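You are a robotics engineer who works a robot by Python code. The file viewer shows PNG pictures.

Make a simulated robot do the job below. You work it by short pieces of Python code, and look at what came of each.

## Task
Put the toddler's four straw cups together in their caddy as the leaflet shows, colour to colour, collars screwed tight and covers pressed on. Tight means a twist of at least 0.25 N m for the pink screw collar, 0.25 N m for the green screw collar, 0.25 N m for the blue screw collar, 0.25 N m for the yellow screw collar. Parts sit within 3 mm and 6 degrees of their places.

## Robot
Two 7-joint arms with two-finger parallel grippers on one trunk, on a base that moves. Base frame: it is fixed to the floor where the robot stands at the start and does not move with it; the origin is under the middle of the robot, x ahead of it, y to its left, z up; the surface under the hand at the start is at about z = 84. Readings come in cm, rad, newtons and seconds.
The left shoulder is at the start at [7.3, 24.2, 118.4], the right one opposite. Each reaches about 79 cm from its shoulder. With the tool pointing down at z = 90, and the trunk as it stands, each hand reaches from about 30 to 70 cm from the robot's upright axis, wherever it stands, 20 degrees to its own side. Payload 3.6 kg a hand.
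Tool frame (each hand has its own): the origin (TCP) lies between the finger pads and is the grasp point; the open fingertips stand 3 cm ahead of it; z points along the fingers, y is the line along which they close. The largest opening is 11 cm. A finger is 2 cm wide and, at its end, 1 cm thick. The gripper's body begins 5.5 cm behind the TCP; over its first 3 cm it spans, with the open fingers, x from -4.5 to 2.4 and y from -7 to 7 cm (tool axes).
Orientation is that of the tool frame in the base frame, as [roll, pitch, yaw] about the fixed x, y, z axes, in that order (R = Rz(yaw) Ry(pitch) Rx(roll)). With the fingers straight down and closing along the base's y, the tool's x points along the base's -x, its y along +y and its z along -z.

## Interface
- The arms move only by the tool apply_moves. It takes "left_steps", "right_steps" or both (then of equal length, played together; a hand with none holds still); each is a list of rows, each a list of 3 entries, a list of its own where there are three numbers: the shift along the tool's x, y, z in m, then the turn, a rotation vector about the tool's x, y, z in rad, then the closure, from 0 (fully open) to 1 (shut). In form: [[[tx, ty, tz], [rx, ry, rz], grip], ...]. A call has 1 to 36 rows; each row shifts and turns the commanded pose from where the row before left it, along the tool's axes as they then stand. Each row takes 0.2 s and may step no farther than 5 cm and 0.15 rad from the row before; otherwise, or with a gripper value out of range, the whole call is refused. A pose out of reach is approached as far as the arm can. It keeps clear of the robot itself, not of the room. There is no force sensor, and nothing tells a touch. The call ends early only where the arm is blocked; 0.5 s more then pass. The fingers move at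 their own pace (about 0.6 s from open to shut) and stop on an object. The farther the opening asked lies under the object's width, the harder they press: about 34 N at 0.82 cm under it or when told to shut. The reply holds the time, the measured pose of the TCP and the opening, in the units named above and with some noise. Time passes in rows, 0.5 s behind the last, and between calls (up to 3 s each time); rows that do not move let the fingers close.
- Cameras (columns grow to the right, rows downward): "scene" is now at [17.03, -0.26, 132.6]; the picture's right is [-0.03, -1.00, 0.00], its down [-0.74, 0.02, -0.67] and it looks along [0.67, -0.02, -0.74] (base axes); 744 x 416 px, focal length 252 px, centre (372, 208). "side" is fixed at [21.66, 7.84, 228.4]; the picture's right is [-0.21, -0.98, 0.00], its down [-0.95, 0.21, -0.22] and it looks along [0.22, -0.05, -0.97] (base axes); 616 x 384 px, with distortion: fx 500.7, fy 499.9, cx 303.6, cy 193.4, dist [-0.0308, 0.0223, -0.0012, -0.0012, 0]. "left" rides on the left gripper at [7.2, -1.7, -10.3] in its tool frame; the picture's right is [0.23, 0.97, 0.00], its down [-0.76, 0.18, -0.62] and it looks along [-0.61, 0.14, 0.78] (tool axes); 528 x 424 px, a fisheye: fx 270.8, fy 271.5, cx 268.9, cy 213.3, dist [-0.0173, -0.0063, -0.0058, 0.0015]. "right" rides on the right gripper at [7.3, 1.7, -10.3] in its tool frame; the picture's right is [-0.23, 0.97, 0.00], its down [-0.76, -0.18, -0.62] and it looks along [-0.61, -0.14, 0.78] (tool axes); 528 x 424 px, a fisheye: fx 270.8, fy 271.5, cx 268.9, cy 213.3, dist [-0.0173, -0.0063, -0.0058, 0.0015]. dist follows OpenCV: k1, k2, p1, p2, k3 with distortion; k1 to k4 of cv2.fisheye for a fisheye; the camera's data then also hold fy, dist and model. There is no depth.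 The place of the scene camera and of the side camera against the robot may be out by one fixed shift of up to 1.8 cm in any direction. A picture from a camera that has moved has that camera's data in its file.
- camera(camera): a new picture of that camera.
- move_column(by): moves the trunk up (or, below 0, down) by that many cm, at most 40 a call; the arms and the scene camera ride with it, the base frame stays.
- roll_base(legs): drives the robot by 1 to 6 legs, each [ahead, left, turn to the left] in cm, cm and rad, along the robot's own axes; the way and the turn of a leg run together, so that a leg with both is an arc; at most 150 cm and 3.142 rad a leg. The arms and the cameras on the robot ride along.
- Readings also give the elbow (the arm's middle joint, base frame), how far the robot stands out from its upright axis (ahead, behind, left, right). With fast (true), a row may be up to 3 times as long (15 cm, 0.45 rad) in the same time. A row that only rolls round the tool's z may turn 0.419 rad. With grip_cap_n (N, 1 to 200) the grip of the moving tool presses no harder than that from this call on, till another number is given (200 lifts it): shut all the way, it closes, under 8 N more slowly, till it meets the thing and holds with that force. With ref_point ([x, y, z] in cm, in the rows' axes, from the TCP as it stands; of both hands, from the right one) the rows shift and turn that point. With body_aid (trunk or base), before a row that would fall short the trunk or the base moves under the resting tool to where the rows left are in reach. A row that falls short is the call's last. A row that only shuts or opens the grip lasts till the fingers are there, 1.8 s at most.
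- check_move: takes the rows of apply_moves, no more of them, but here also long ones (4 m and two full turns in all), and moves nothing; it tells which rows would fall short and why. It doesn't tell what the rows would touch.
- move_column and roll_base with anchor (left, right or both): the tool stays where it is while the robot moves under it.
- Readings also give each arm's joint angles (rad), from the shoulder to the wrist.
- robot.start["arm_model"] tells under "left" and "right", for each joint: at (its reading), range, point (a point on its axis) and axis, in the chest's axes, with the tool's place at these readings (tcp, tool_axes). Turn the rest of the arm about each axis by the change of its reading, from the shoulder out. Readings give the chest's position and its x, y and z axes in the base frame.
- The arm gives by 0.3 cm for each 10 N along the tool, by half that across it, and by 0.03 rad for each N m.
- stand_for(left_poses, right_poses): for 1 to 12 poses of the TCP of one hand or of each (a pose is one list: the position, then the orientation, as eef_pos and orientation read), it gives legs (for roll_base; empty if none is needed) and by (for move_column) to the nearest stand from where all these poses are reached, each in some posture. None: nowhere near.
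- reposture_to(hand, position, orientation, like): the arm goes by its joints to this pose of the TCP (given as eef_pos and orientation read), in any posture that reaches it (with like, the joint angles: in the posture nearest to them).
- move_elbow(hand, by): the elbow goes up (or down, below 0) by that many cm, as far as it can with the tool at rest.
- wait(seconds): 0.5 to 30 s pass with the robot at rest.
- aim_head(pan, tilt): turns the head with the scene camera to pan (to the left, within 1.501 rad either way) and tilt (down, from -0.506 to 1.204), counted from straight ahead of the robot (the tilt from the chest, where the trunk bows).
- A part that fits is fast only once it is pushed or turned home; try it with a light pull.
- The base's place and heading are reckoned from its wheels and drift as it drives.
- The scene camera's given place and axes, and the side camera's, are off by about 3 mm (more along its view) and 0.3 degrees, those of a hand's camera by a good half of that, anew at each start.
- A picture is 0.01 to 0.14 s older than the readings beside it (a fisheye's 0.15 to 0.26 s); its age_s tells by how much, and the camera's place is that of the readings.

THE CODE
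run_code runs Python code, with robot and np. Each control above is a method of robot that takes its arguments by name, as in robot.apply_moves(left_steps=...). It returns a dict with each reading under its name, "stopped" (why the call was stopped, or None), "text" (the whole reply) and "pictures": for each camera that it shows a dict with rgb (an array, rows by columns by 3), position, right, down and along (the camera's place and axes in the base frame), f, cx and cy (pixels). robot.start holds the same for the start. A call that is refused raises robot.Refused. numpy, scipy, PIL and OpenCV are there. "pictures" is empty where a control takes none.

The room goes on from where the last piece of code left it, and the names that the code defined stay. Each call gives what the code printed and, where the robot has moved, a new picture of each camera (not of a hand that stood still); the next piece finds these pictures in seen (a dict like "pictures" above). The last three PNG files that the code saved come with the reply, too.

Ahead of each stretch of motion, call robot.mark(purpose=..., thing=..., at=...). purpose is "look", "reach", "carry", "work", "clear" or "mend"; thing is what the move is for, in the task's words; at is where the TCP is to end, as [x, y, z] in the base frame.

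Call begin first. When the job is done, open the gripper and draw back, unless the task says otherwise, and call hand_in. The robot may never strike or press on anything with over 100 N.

Request:
begin()

```text
The code runs in /workdir/runs/start0.
time_s: 0.0
left_eef_pos: [38.56, 14.62, 104.01]
left_orientation: [-3.14, 0.002, 3.141]
left_gripper_width: 10.99
left_joint angles: [1.759, 0.724, -1.449, 2.182, -2.155, 2.061, -2.372]
left_elbow: [32.39, 42.62, 119.88]
right_eef_pos: [39.03, -13.1, 109.71]
right_orientation: [-3.141, 0.0, 3.141]
right_gripper_width: 11.0
right_joint angles: [2.194, 0.656, -1.749, 2.093, -1.751, 1.801, -2.318]
right_elbow: [31.09, -40.87, 130.12]
trunk travel left (down, up): [-30.0, 46.3]
robot x, y, heading: [-0.14, -0.37, -0.005]
stands out: [45.0, 27.8, 49.1, 47.5]
chest position: [5.34, -0.11, 118.66]
chest axes: [[0.989, 0.0, -0.1479], [0.0, 1.0, 0.0], [0.1479, 0.0, 0.989]]
head pan, tilt: [-0.03, 0.833]
at 0 s; pictures: scene, right, left, side
```

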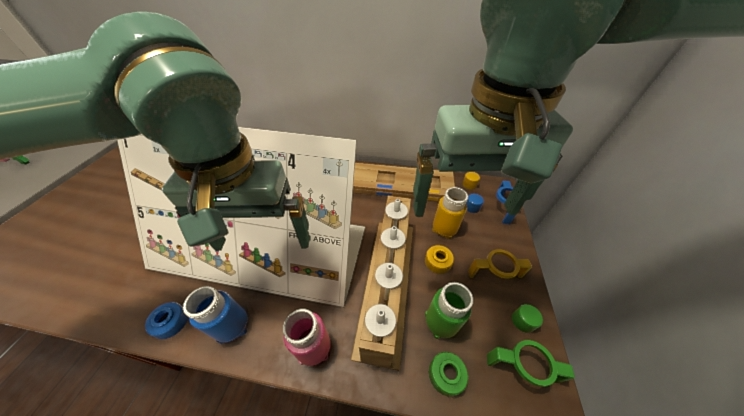

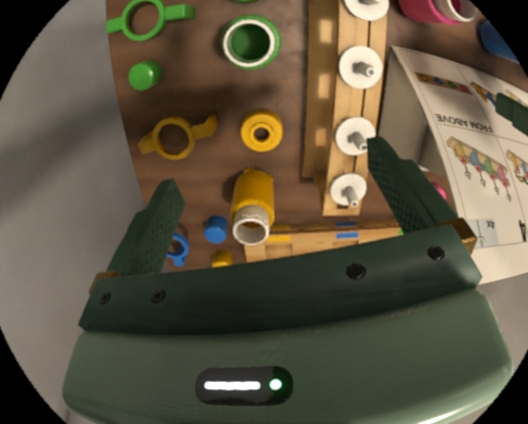

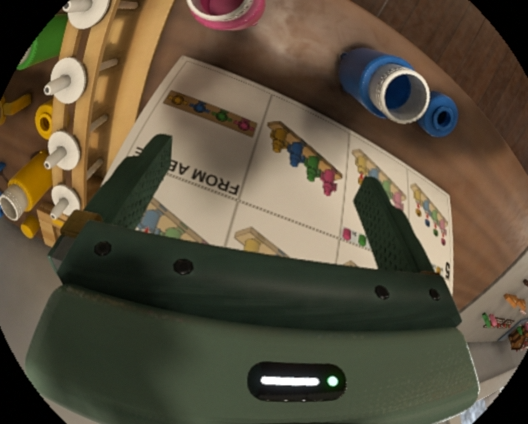

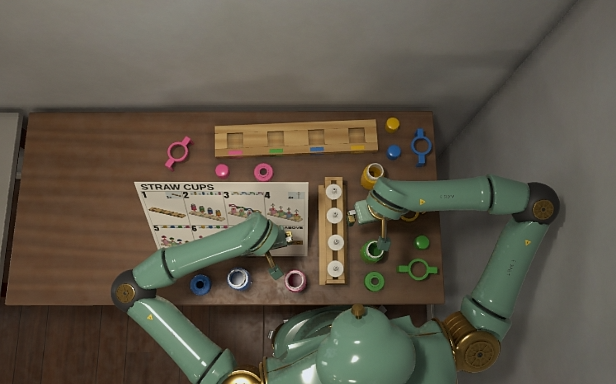

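```python
from PIL import Image
import cv2, os, json
print(os.getcwd())
S=robot.start
for k,v in S.items():
    if k not in('pictures','text'): print(k,v)
for k,v in S['pictures'].items():
    print(k,{a:b for a,b in v.items() if a!='rgb'})
def zoom(p,box,s,name):
    im=Image.fromarray(p['rgb']).crop(box)
    im=im.resize((int(im.width*s),int(im.height*s)),Image.LANCZOS); im.save(name)
P0=S['pictures']
zoom(P0['side'],(120,100,460,310),4,'a.png')
zoom(P0['scene'],(110,110,380,320),5,'b.png')
zoom(P0['scene'],(330,140,600,416),4,'c.png')
```

```text
/workdir/runs/start0
stopped None
time_s 0.0
left_eef_pos [38.56, 14.62, 104.01]
left_orientation [-3.14, 0.002, 3.141]
left_gripper_width 10.99
left_joint angles [1.759, 0.724, -1.449, 2.182, -2.155, 2.061, -2.372]
left_elbow [32.39, 42.62, 119.88]
right_eef_pos [39.03, -13.1, 109.71]
right_orientation [-3.141, 0.0, 3.141]
right_gripper_width 11.0
right_joint angles [2.194, 0.656, -1.749, 2.093, -1.751, 1.801, -2.318]
right_elbow [31.09, -40.87, 130.12]
trunk travel left (down, up) [-30.0, 46.3]
robot x, y, heading [-0.14, -0.37, -0.005]
stands out [45.0, 27.8, 49.1, 47.5]
chest position [5.34, -0.11, 118.66]
chest axes [[0.989, 0.0, -0.1479], [0.0, 1.0, 0.0], [0.1479, 0.0, 0.989]]
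head pan, tilt [-0.03, 0.833]
arm_model {'left': {'at': [1.75894, 0.72431, -1.44932, 2.18079, -2.15618, 2.06193, -2.37278], 'range': [[-1.15192, 2.96706], [-0.40143, 2.56563], [-2.56563, 2.56563], [0.03491, 2.51327], [-2.86234, 2.86234], [-2.86234, 2.86234], [-3.00197, 3.00197]], 'point': [[1.93, 17.37, 0.02], [1.93, 24.17, 0.02], [8.82, 30.37, 1.33], [26.7, 42.68, 5.11], [30.33, 33.9, 6.94], [32.08, 14.54, 9.26], [32.89, 14.53, 3.82]], 'axis': [[0.0, -1.0, 0.0], [-0.1876, 0.0, 0.9822], [-0.7357, -0.6626, -0.1405], [0.2651, -0.0908, -0.9599], [-0.0895, 0.9889, -0.1183], [0.5213, 0.6227, 0.5835], [-0.1479, 0.0003, 0.989]], 'slides': [False, False, False, False, False, False, False], 'tcp': [34.89, 14.53, -9.53], 'tool_axes': [[-0.989, -0.0004, -0.1479], [-0.0003, 1.0, -0.0003], [0.1479, -0.0003, -0.989]]}, 'right': {'at': [2.19388, 0.65642, -1.74882, 2.09265, -1.75004, 1.80135, -2.31762], 'range': [[-1.15192, 2.96706], [-0.40143, 2.56563], [-2.56563, 2.56563], [0.03491, 2.51327], [-2.86234, 2.86234], [-2.86234, 2.86234], [-3.00197, 3.00197]], 'point': [[1.93, -17.37, 0.02], [1.93, -24.17, 0.02], [7.95, -29.88, 4.35], [23.72, -40.94, 15.06], [27.97, -32.32, 16.06], [31.73, -13.12, 15.05], [32.54, -13.12, 9.61]], 'axis': [[0.0, -1.0, 0.0], [0.584, 0.0, -0.8118], [0.6431, -0.6103, 0.4626], [-0.487, 0.1402, 0.862], [0.1917, 0.9801, -0.0511], [-0.5549, 0.5882, -0.5883], [0.1474, 0.0001, -0.9891]], 'slides': [False, False, False, False, False, False, False], 'tcp': [34.53, -13.12, -3.74], 'tool_axes': [[-0.9891, -0.0001, -0.1474], [-0.0001, 1.0, 0.0], [0.1474, 0.0001, -0.9891]]}}
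scene {'position': array([ 17.03,  -0.26, 132.6 ]), 'right': array([-0.0296, -0.9996,  0.    ]), 'down': array([-0.7395,  0.0219, -0.6728]), 'along': array([ 0.6725, -0.02  , -0.7398]), 'f': 251.5, 'cx': 372.0, 'cy': 208.0, 'age_s': 0.102}
right {'position': array([ 31.73, -11.4 , 120.07]), 'right': array([ 0.228 ,  0.9737, -0.001 ]), 'down': array([ 0.7618, -0.1777,  0.6229]), 'along': array([ 0.6063, -0.1428, -0.7822]), 'f': 270.8, 'cx': 268.9, 'cy': 213.3, 'fy': 271.5, 'dist': array([-0.0173, -0.0063, -0.0058,  0.0015]), 'model': 'fisheye', 'age_s': 0.184}
left {'position': array([ 31.3 ,  12.76, 114.52]), 'right': array([-2.275e-01,  9.738e-01, -3.000e-04]), 'down': array([0.762 , 0.1782, 0.6225]), 'along': array([ 0.6063,  0.1415, -0.7826]), 'f': 270.8, 'cx': 268.9, 'cy': 213.3, 'fy': 271.5, 'dist': array([-0.0173, -0.0063, -0.0058,  0.0015]), 'model': 'fisheye', 'age_s': 0.199}
side {'position': array([ 21.66,   7.84, 228.4 ]), 'right': array([-0.2111, -0.9775,  0.    ]), 'down': array([-0.9529,  0.2058, -0.2226]), 'along': array([ 0.2176, -0.047 , -0.9749]), 'f': 500.7, 'cx': 303.6, 'cy': 193.4, 'fy': 499.9, 'dist': array([-0.0308,  0.0223, -0.0012, -0.0012,  0.    ]), 'model': 'radial', 'age_s': 0.113}
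at 0 s; pictures: a.png, b.png, c.png
```

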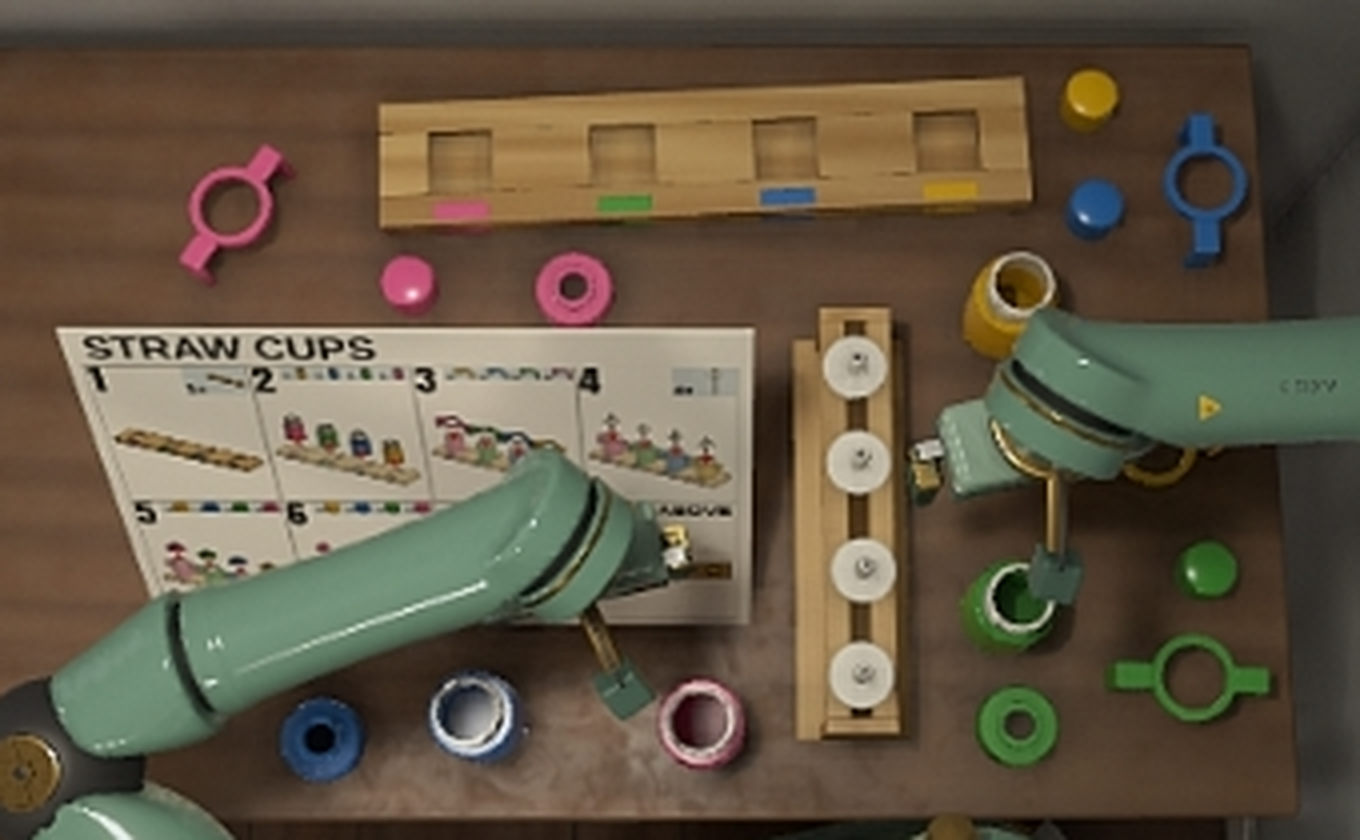

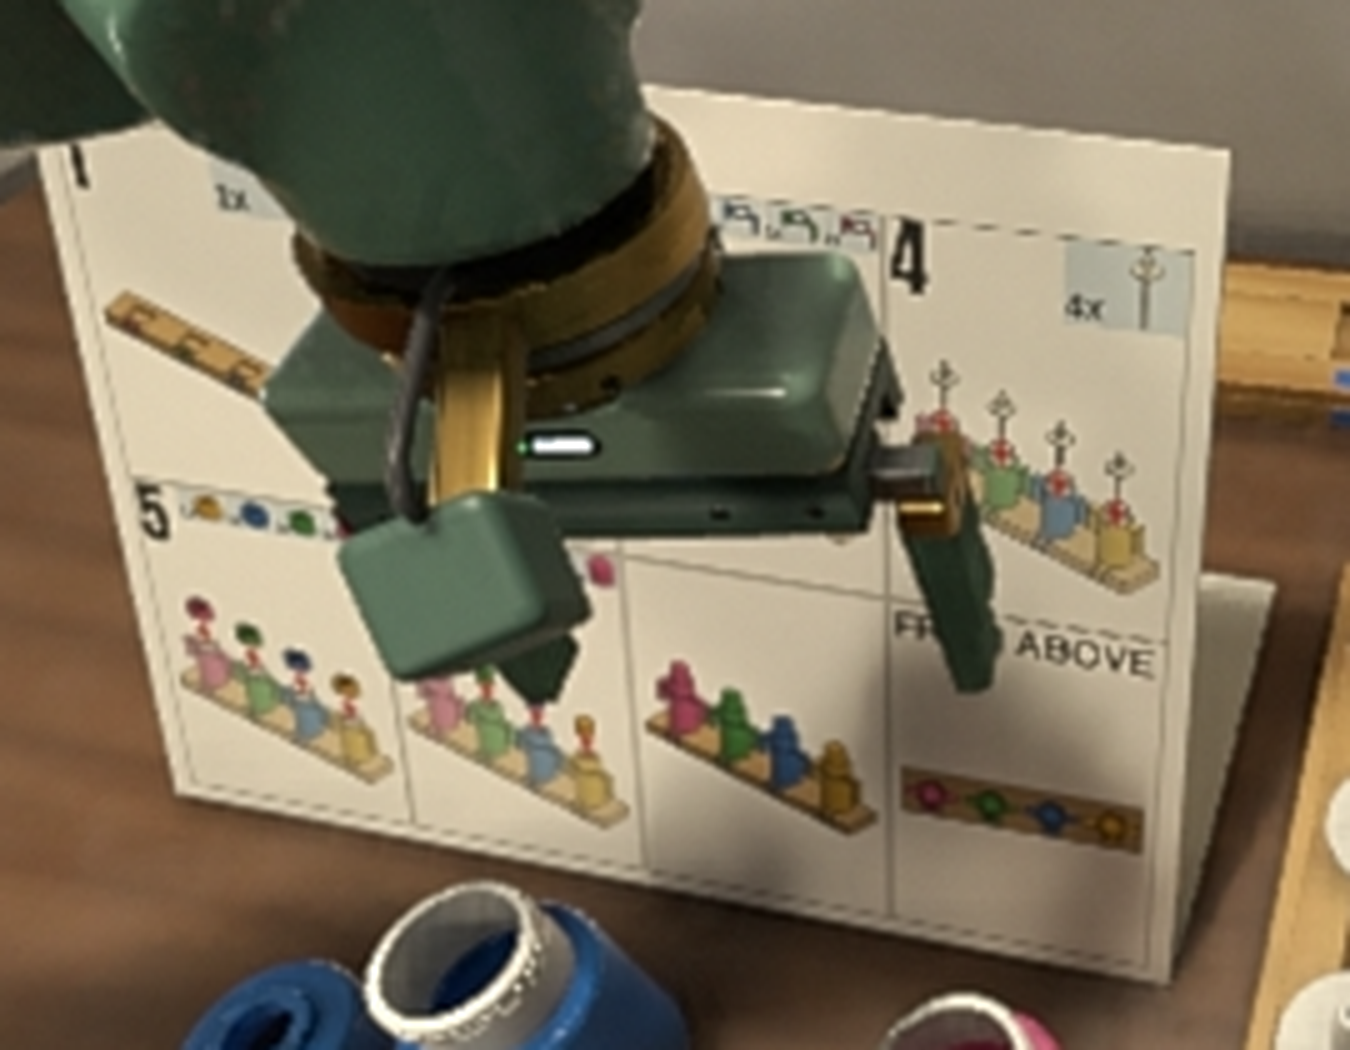

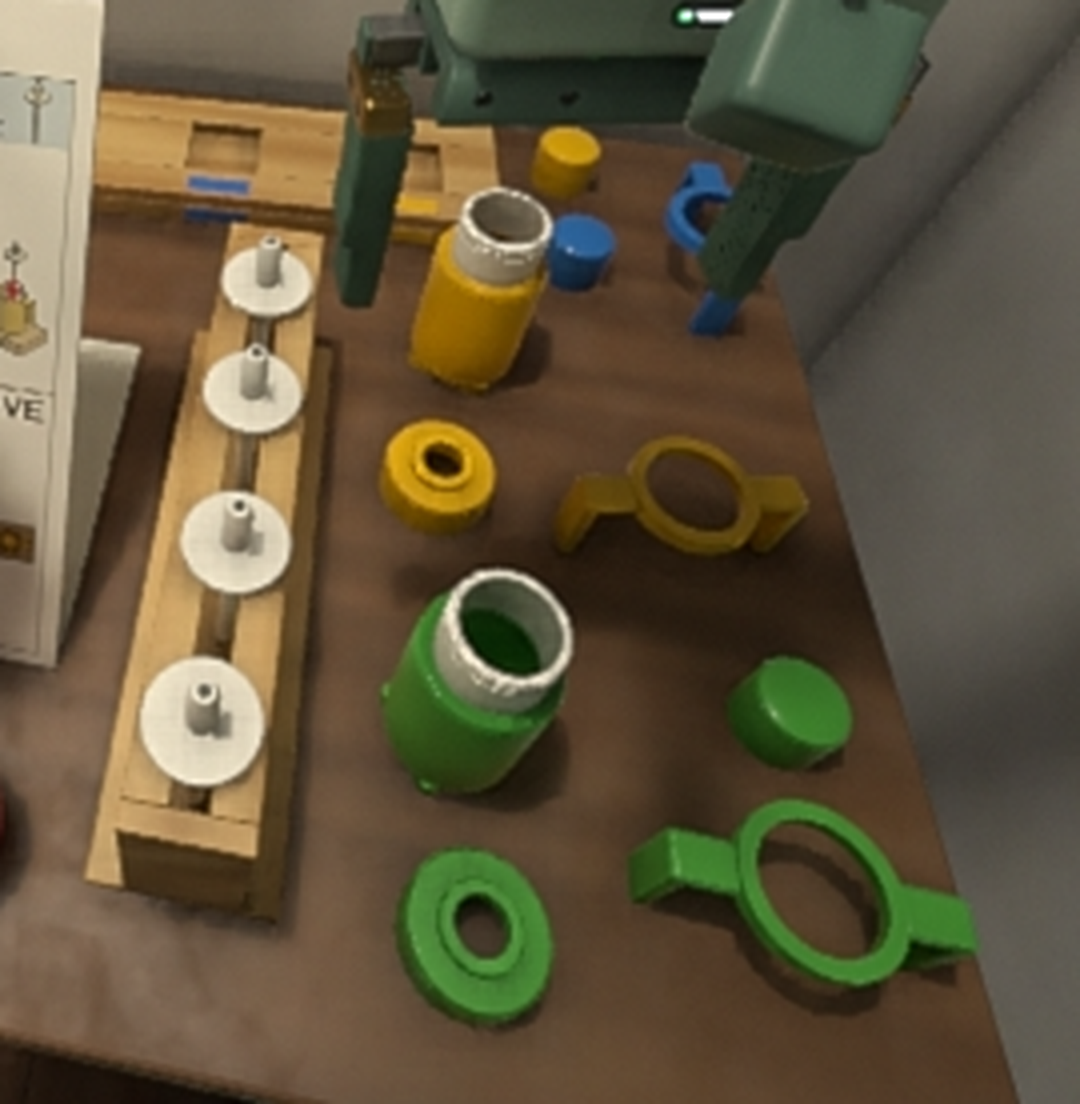

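```python
zoom(P0['left'],(100,40,470,280),4,'a.png')
zoom(P0['right'],(90,0,400,280),4,'b.png')
zoom(P0['scene'],(130,270,400,390),5,'c.png')
```

```text
at 0 s; pictures: a.png, b.png, c.png
```

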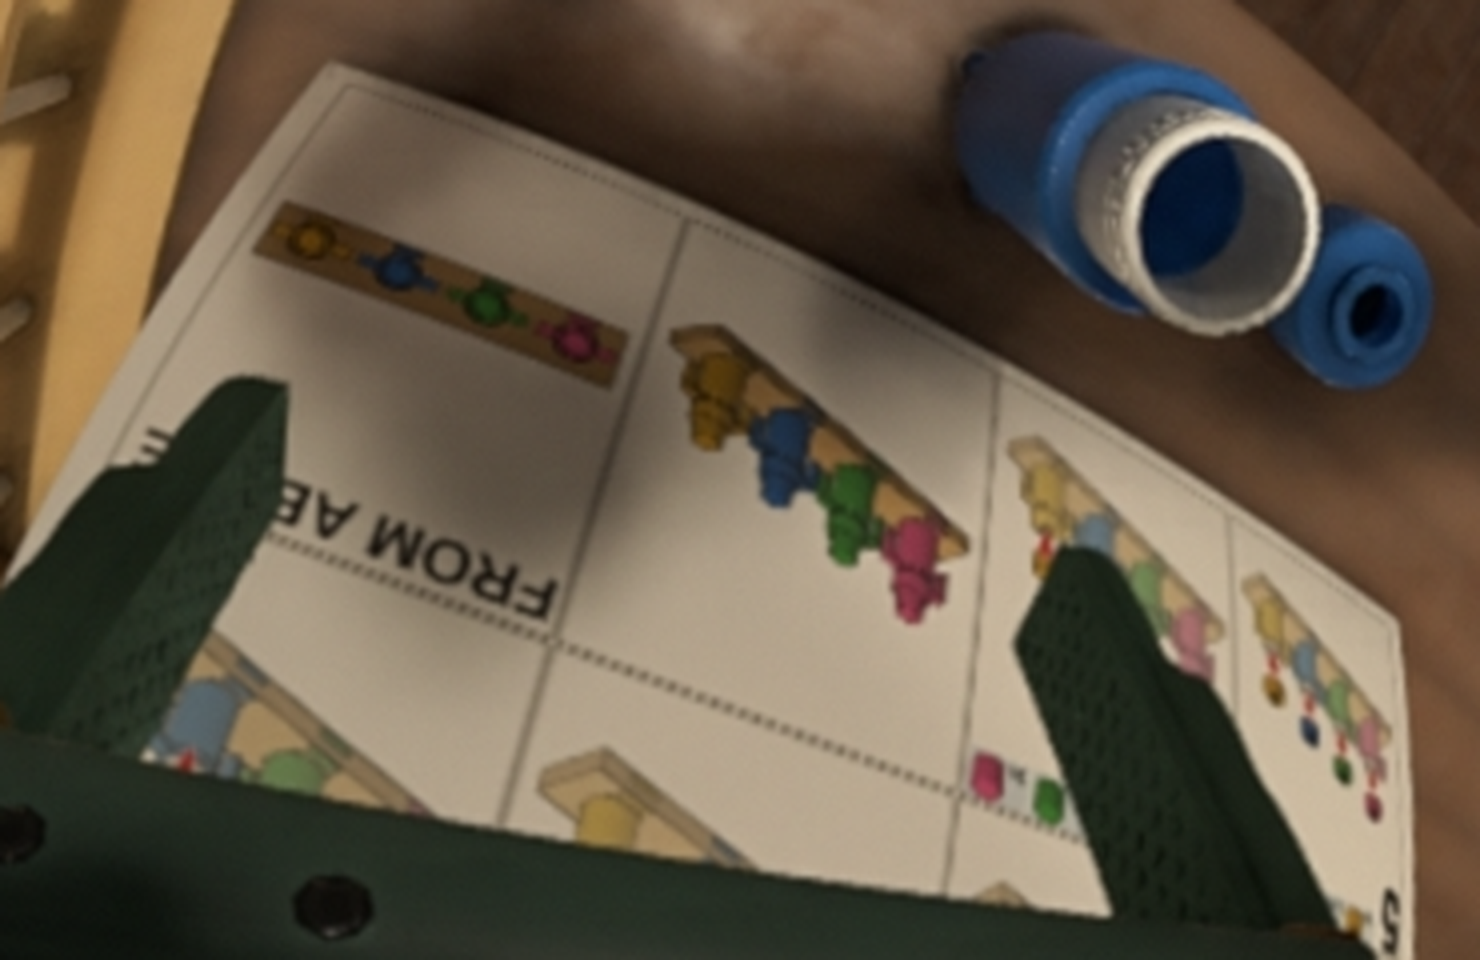

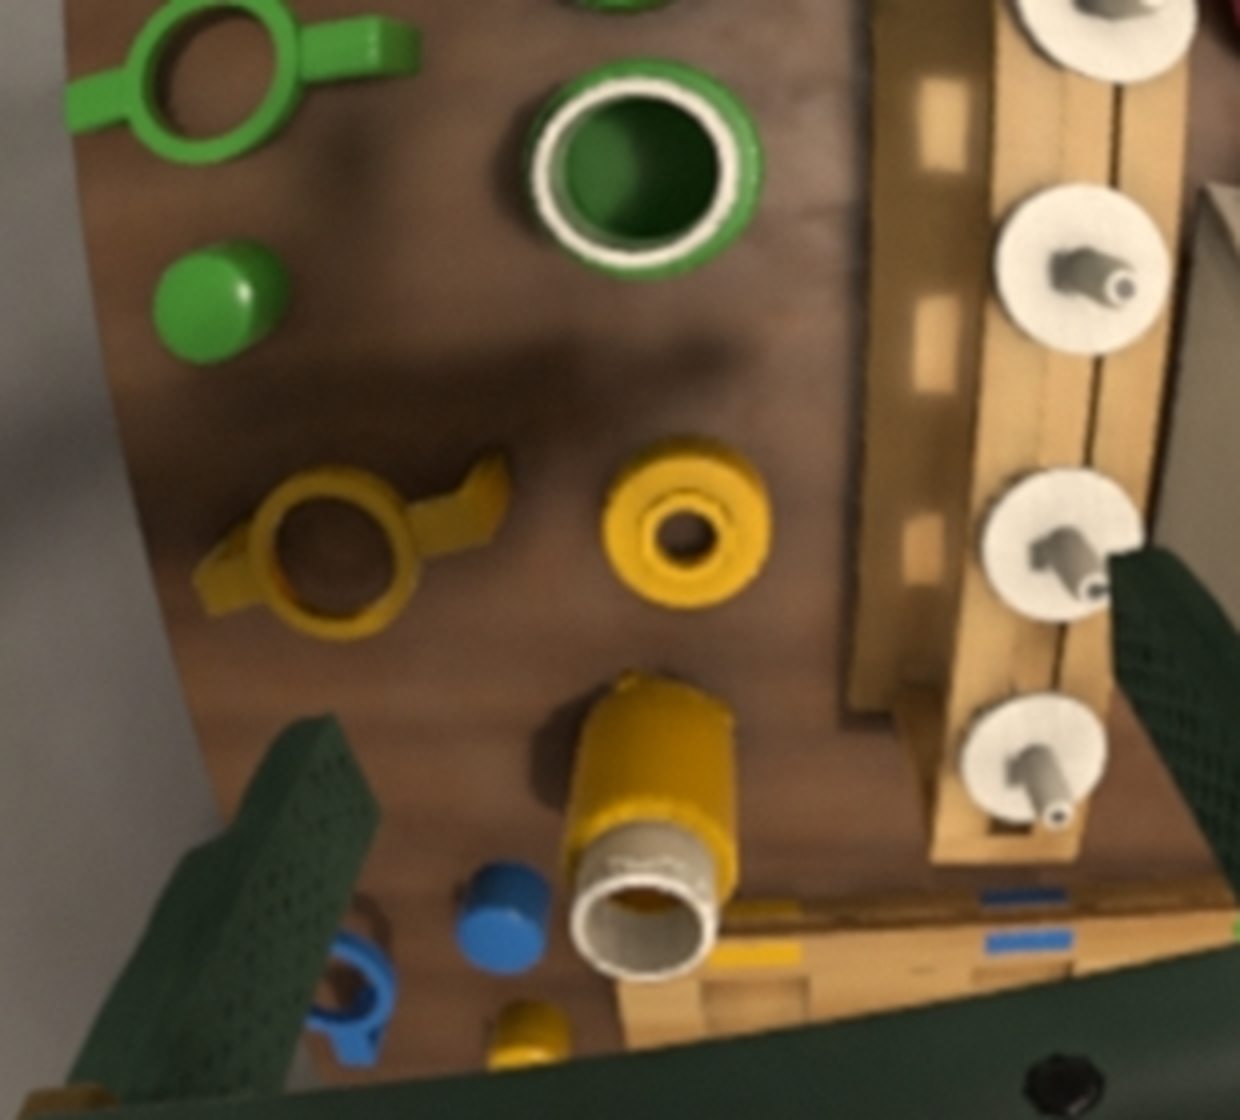

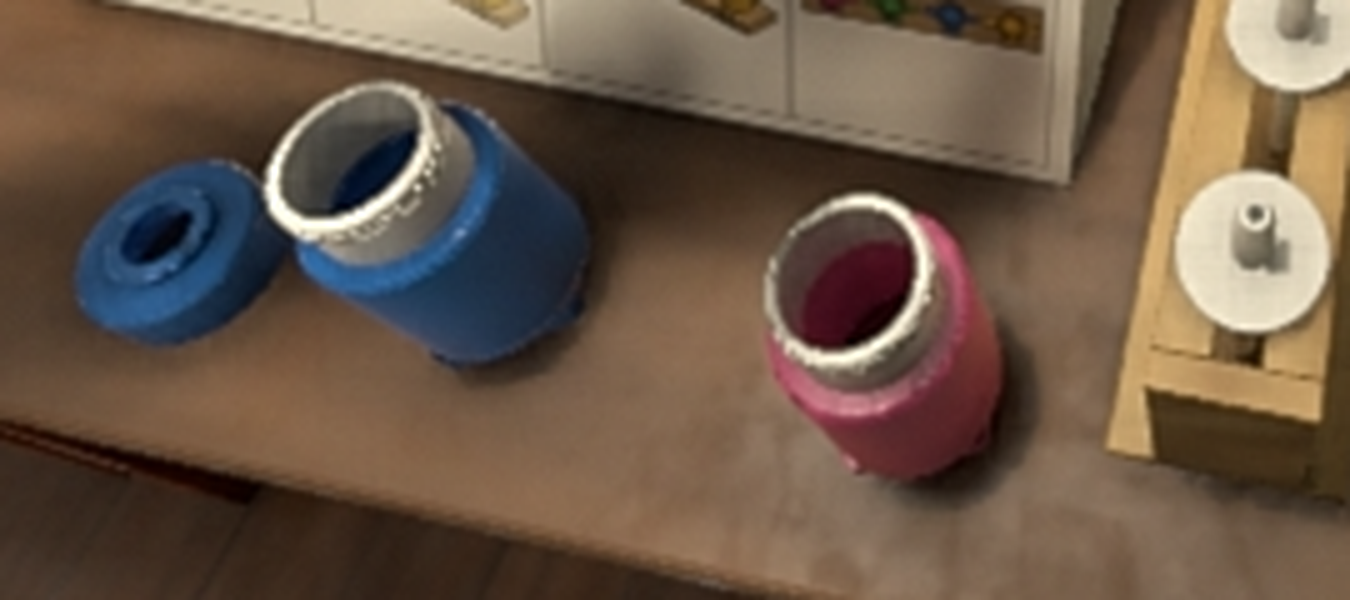

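```python
from scipy.spatial.transform import Rotation as Rot
from scipy.optimize import least_squares
from scipy import ndimage as ndi
from PIL import ImageDraw
np.set_printoptions(precision=3,suppress=True,linewidth=160)
def Rc(p): 
    R=np.array([p['right'],p['down'],p['along']],float); u,s,vt=np.linalg.svd(R); return u@vt
def proj(p,X):
    X=np.asarray(X,float); q=(X-p['position'])@Rc(p).T
    x,y,z=q[...,0],q[...,1],q[...,2]
    fx=p['f']; fy=p.get('fy',fx); m=p.get('model')
    if m=='fisheye':
        r=np.hypot(x,y)+1e-12; th=np.arctan2(r,z); k=p['dist']
        td=th*(1+k[0]*th**2+k[1]*th**4+k[2]*th**6+k[3]*th**8)
        a,b=x/r*td,y/r*td
    else:
        a,b=x/z,y/z
        if m=='radial':
            k1,k2,p1,p2,k3=p['dist']; r2=a*a+b*b; c=1+k1*r2+k2*r2**2+k3*r2**3
            a,b=a*c+2*p1*a*b+p2*(r2+2*a*a), b*c+p1*(r2+2*b*b)+2*p2*a*b
    return np.stack([fx*a+p['cx'],fy*b+p['cy']],-1)
def ray(p,uv):
    uv=np.asarray(uv,float); fx=p['f']; fy=p.get('fy',fx); m=p.get('model')
    a=(uv[...,0]-p['cx'])/fx; b=(uv[...,1]-p['cy'])/fy
    if m=='fisheye':
        td=np.hypot(a,b)+1e-12; th=td.copy() if hasattr(td,'copy') else td; k=p['dist']
        for _ in range(20): th=td/(1+k[0]*th**2+k[1]*th**4+k[2]*th**6+k[3]*th**8)
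        d=np.stack([a/td*np.sin(th),b/td*np.sin(th),np.cos(th)],-1)
    else:
        x,y=a,b
        if m=='radial':
            k1,k2,p1,p2,k3=p['dist']
            for _ in range(20):
                r2=x*x+y*y; c=1+k1*r2+k2*r2**2+k3*r2**3
                x,y=(a-(2*p1*x*y+p2*(r2+2*x*x)))/c,(b-(p1*(r2+2*y*y)+2*p2*x*y))/c
        d=np.stack([x,y,np.ones_like(x)],-1); d=d/np.linalg.norm(d,axis=-1,keepdims=True)
    return d@Rc(p)
def onz(p,uv,z):
    d=ray(p,uv); t=(z-p['position'][2])/d[...,2]; return p['position']+d*t[...,None]
def tri(obs):
    A=np.zeros((3,3));b=np.zeros(3)
    for p,uv in obs:
        d=ray(p,uv);M=np.eye(3)-np.outer(d,d);A+=M;b+=M@p['position']
    X=np.linalg.solve(A,b); return X,[np.round(proj(p,X)-uv,1) for p,uv in obs]
def avgcam(name,n=6):
    ps=[robot.camera(camera=name)['pictures'][name] for _ in range(n)]
    q=dict(ps[-1]); q['rgb']=np.mean([p['rgb'].astype(float) for p in ps],0).round().astype(np.uint8)
    for k in('position','right','down','along'): q[k]=np.mean([p[k] for p in ps],0)
    q['all']=ps
    return q
def ortho(p,z,xr,yr,s,name=None,grid=5):
    xs=np.arange(xr[1],xr[0],-1/s); ys=np.arange(yr[1],yr[0],-1/s)
    X=np.stack(list(np.meshgrid(xs,ys,indexing='ij'))+[np.full((len(xs),len(ys)),z)],-1)
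    uv=proj(p,X).astype(np.float32)
    im=cv2.remap(p['rgb'],uv[...,0],uv[...,1],cv2.INTER_CUBIC)
    im=Image.fromarray(im); d=ImageDraw.Draw(im,'RGBA')
    if grid:
        for x in np.arange(np.ceil(xr[0]/grid)*grid,xr[1],grid):
            v=(xr[1]-x)*s; d.line([(0,v),(im.width,v)],fill=(0,255,255,70)); d.text((2,v),'%g'%x,fill=(255,255,0))
        for y in np.arange(np.ceil(yr[0]/grid)*grid,yr[1],grid):
            u=(yr[1]-y)*s; d.line([(u,0),(u,im.height)],fill=(0,255,255,70)); d.text((u,2),'%g'%y,fill=(255,255,0))
    if name: im.save(name)
    return im
A0={k:avgcam(k) for k in('scene','side','left','right')}
for k in A0: print(k,A0[k]['position'],np.std([p['position'] for p in A0[k]['all']],0),A0[k]['along'])
ortho(A0['side'],84,(10,85),(-45,60),14,'a.png')
ortho(A0['scene'],84,(10,85),(-45,60),14,'b.png')
ortho(A0['right'],84,(10,85),(-45,60),14,'c.png')
print(robot.camera(camera='side')['text'])
```

```text
scene [ 17.03  -0.26 132.6 ] [0. 0. 0.] [ 0.672 -0.02  -0.74 ]
side [ 21.66   7.84 228.4 ] [0. 0. 0.] [ 0.218 -0.047 -0.975]
left [ 31.3   12.76 114.52] [0. 0. 0.] [ 0.606  0.141 -0.783]
right [ 31.73 -11.4  120.07] [0. 0. 0.] [ 0.606 -0.143 -0.782]
taken
at 0 s; pictures: a.png, b.png, c.png
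```

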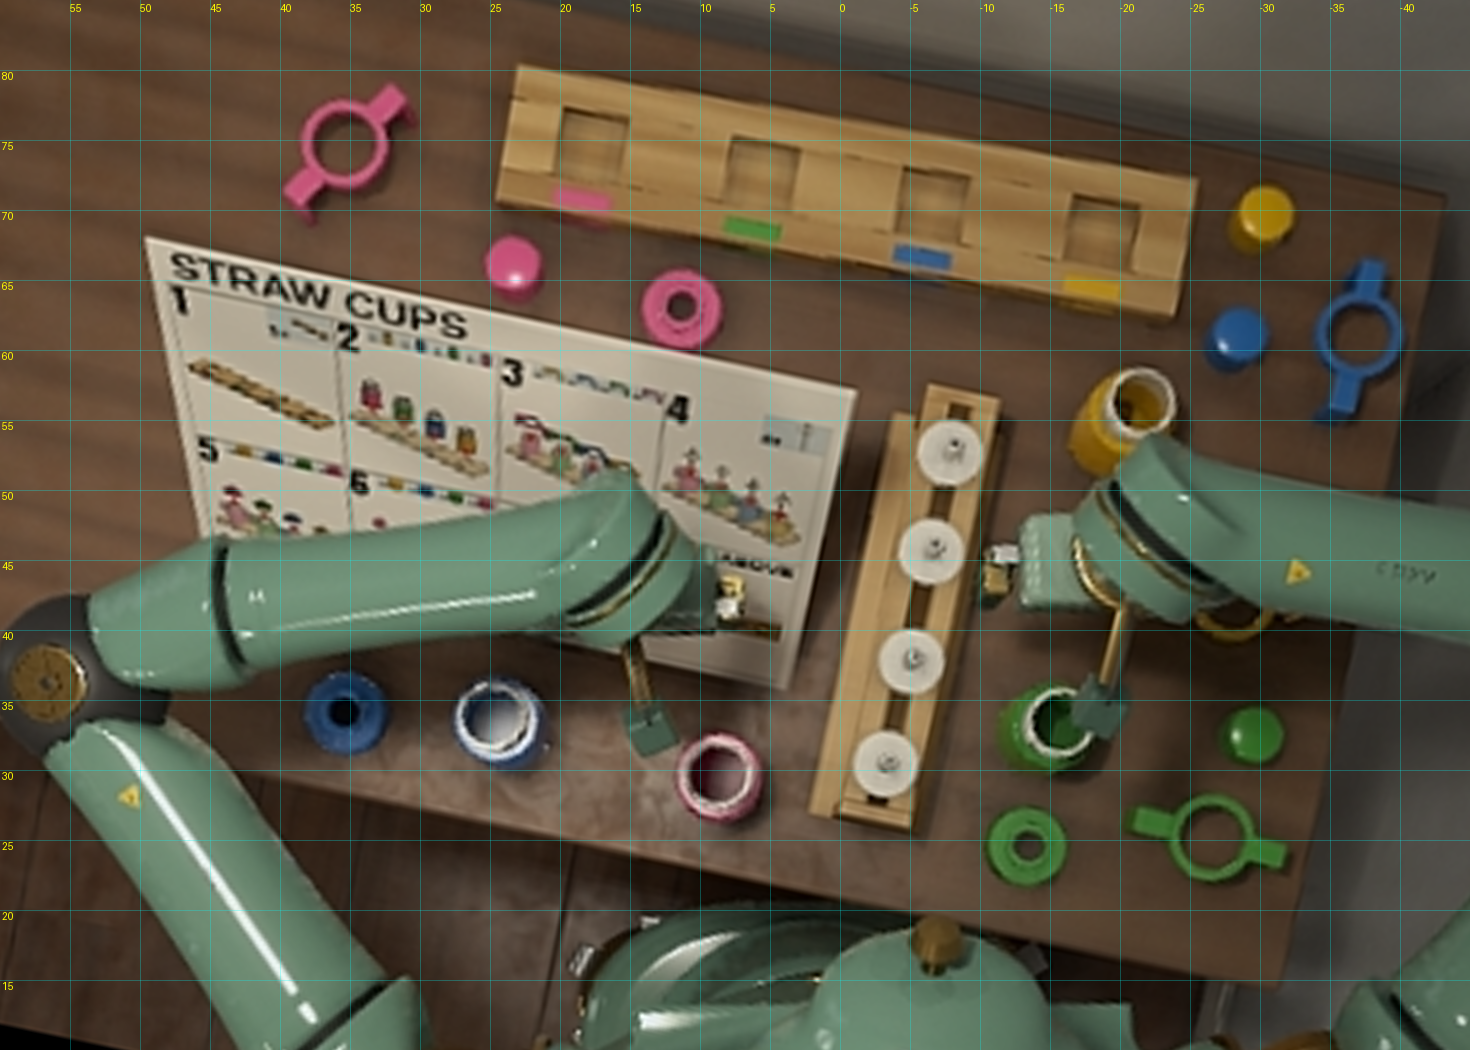

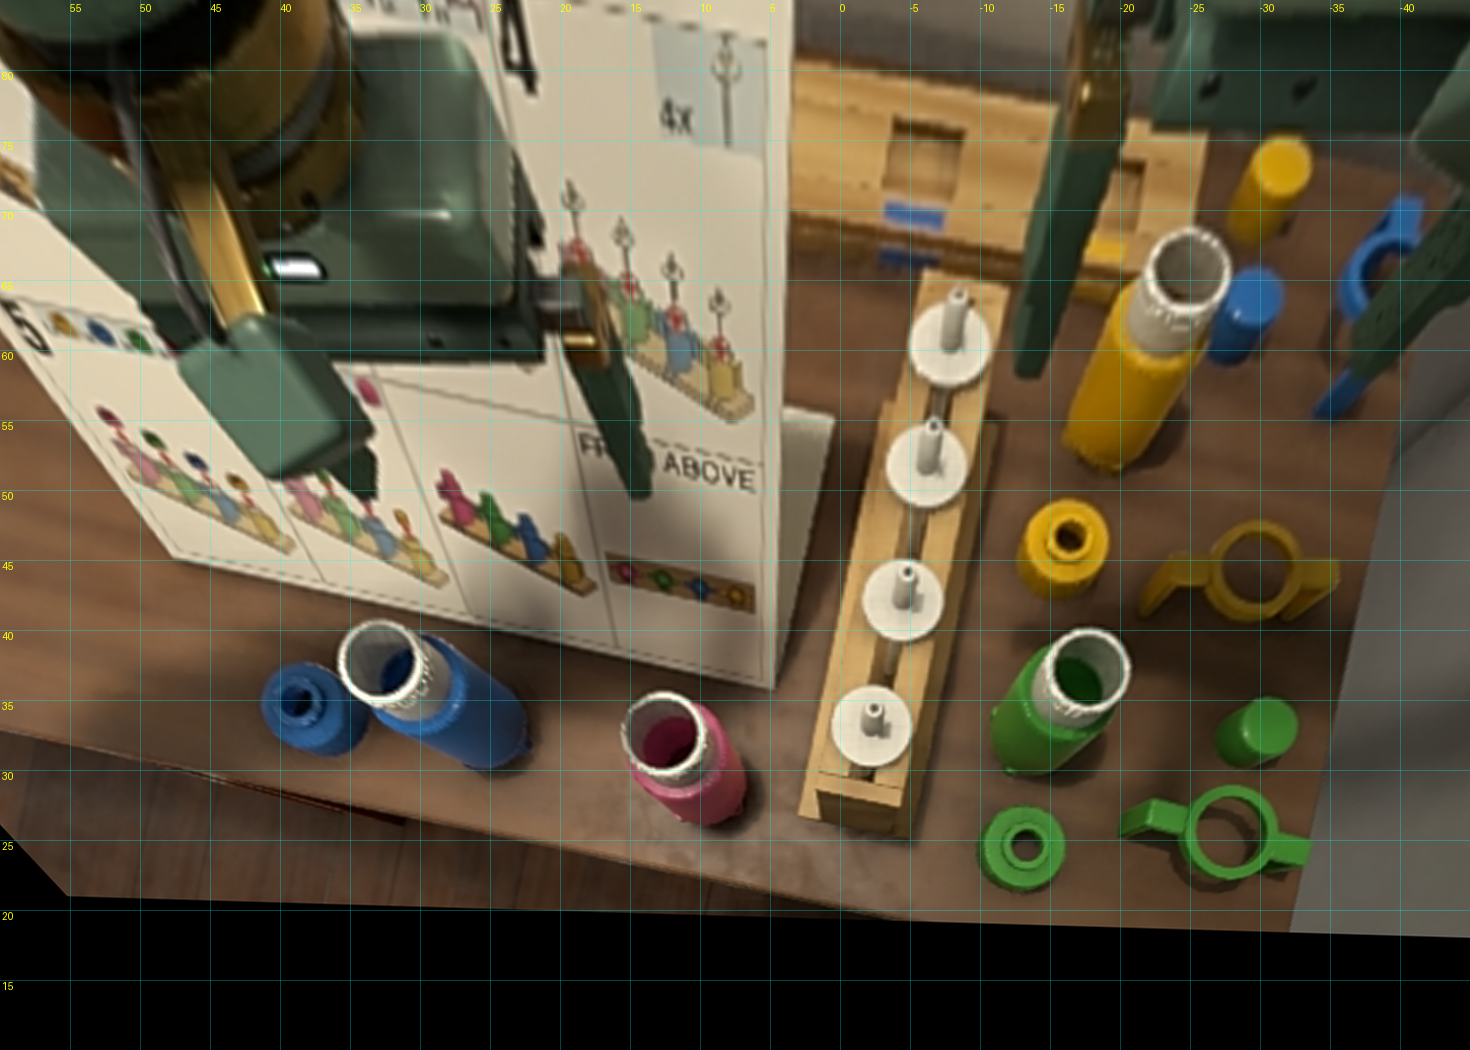

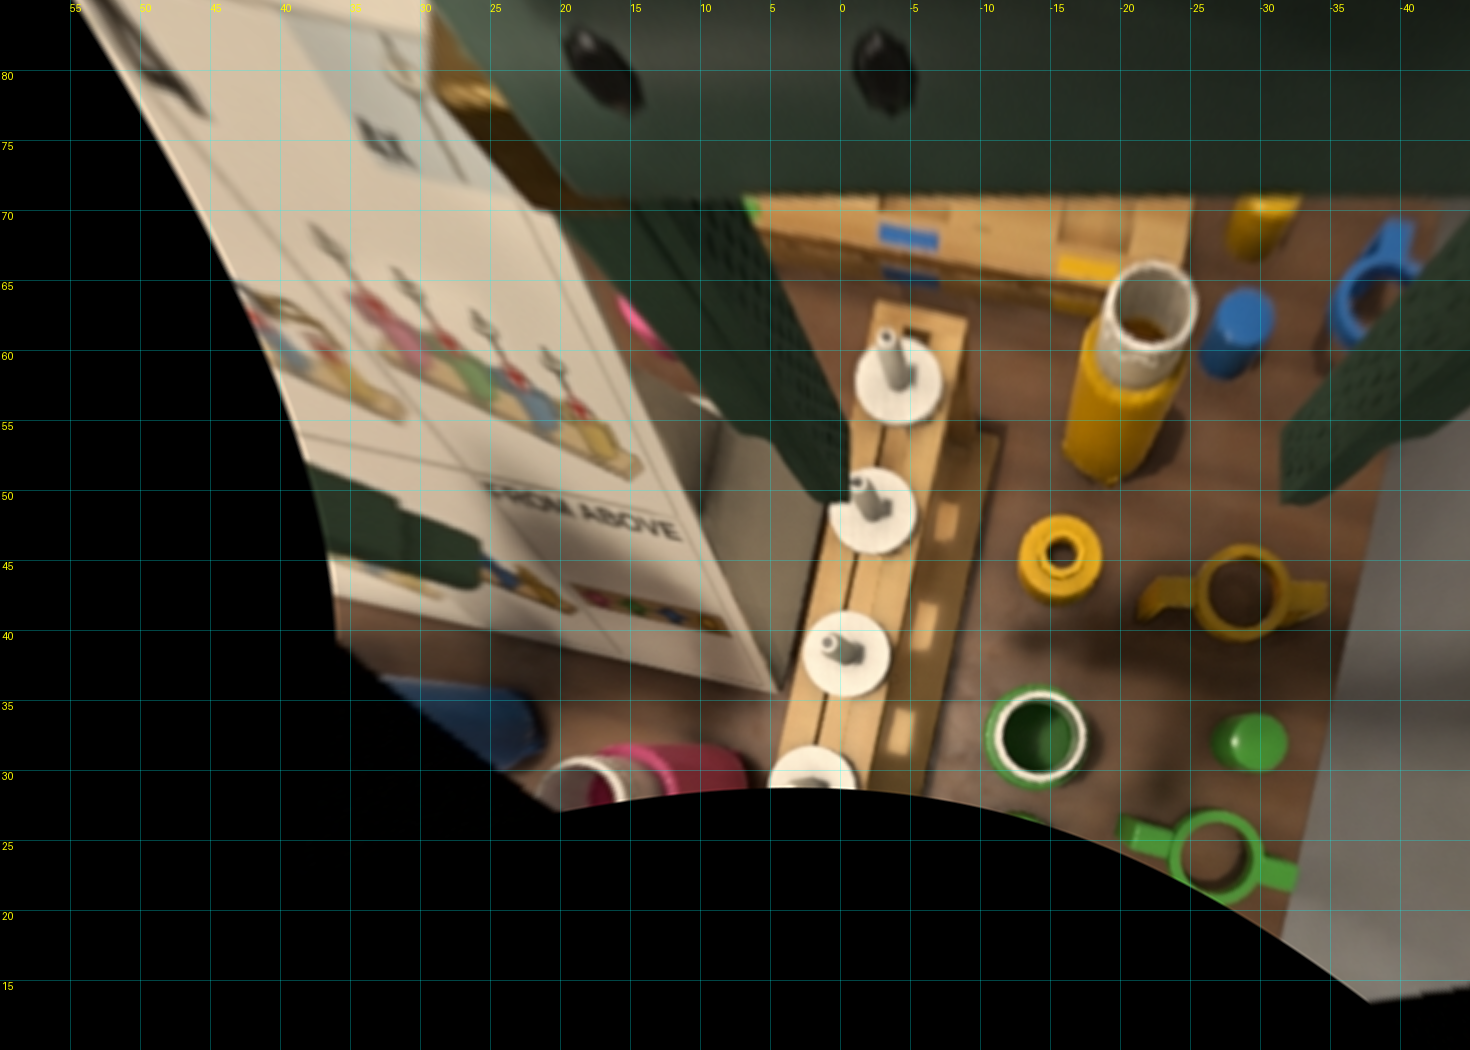

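```python
def zg(p,box,s,name=None,curves=(),pts=(),step=10,gamma=1.0,grid=True):
    # zoom with index-coordinate rulers (pixel centres at integers)
    x0,y0,x1,y1=box
    W,H=int((x1-x0)*s),int((y1-y0)*s)
    u,v=np.meshgrid(x0+np.arange(W)/s,y0+np.arange(H)/s)
    im=cv2.remap(p['rgb'],u.astype(np.float32),v.astype(np.float32),cv2.INTER_LANCZOS4)
    if gamma!=1: im=(255*(im/255.)**gamma).astype(np.uint8)
    im=Image.fromarray(im); d=ImageDraw.Draw(im,'RGBA')
    if grid:
      for x in range(int(np.ceil(x0/step)*step),int(x1),step):
        d.line([((x-x0)*s,0),((x-x0)*s,8)],fill=(0,255,255,255)); d.text(((x-x0)*s+2,8),str(x),fill=(255,255,0))
        for y in range(int(np.ceil(y0/step)*step),int(y1),step):
            d.ellipse([(x-x0)*s-1,(y-y0)*s-1,(x-x0)*s+1,(y-y0)*s+1],fill=(0,255,255,160))
      for y in range(int(np.ceil(y0/step)*step),int(y1),step):
        d.line([(0,(y-y0)*s),(8,(y-y0)*s)],fill=(0,255,255,255)); d.text((10,(y-y0)*s-5),str(y),fill=(255,255,0))
    for c in curves:
        uv=proj(p,c); d.line([((a-x0)*s,(b-y0)*s) for a,b in uv],fill=(255,0,0,200),width=1)
    for c in pts:
        a,b=proj(p,c); a=(a-x0)*s;b=(b-y0)*s
        d.line([(a-5,b),(a+5,b)],fill=(255,0,0)); d.line([(a,b-5),(a,b+5)],fill=(255,0,0))
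    if name: im.save(name)
    return im
zg(A0['side'],(300,105,450,305),7,'a.png')
zg(A0['scene'],(335,160,585,405),5.5,'b.png')
zg(A0['right'],(100,0,400,275),5,'c.png')
```

```text
at 0 s; pictures: a.png, b.png, c.png
```

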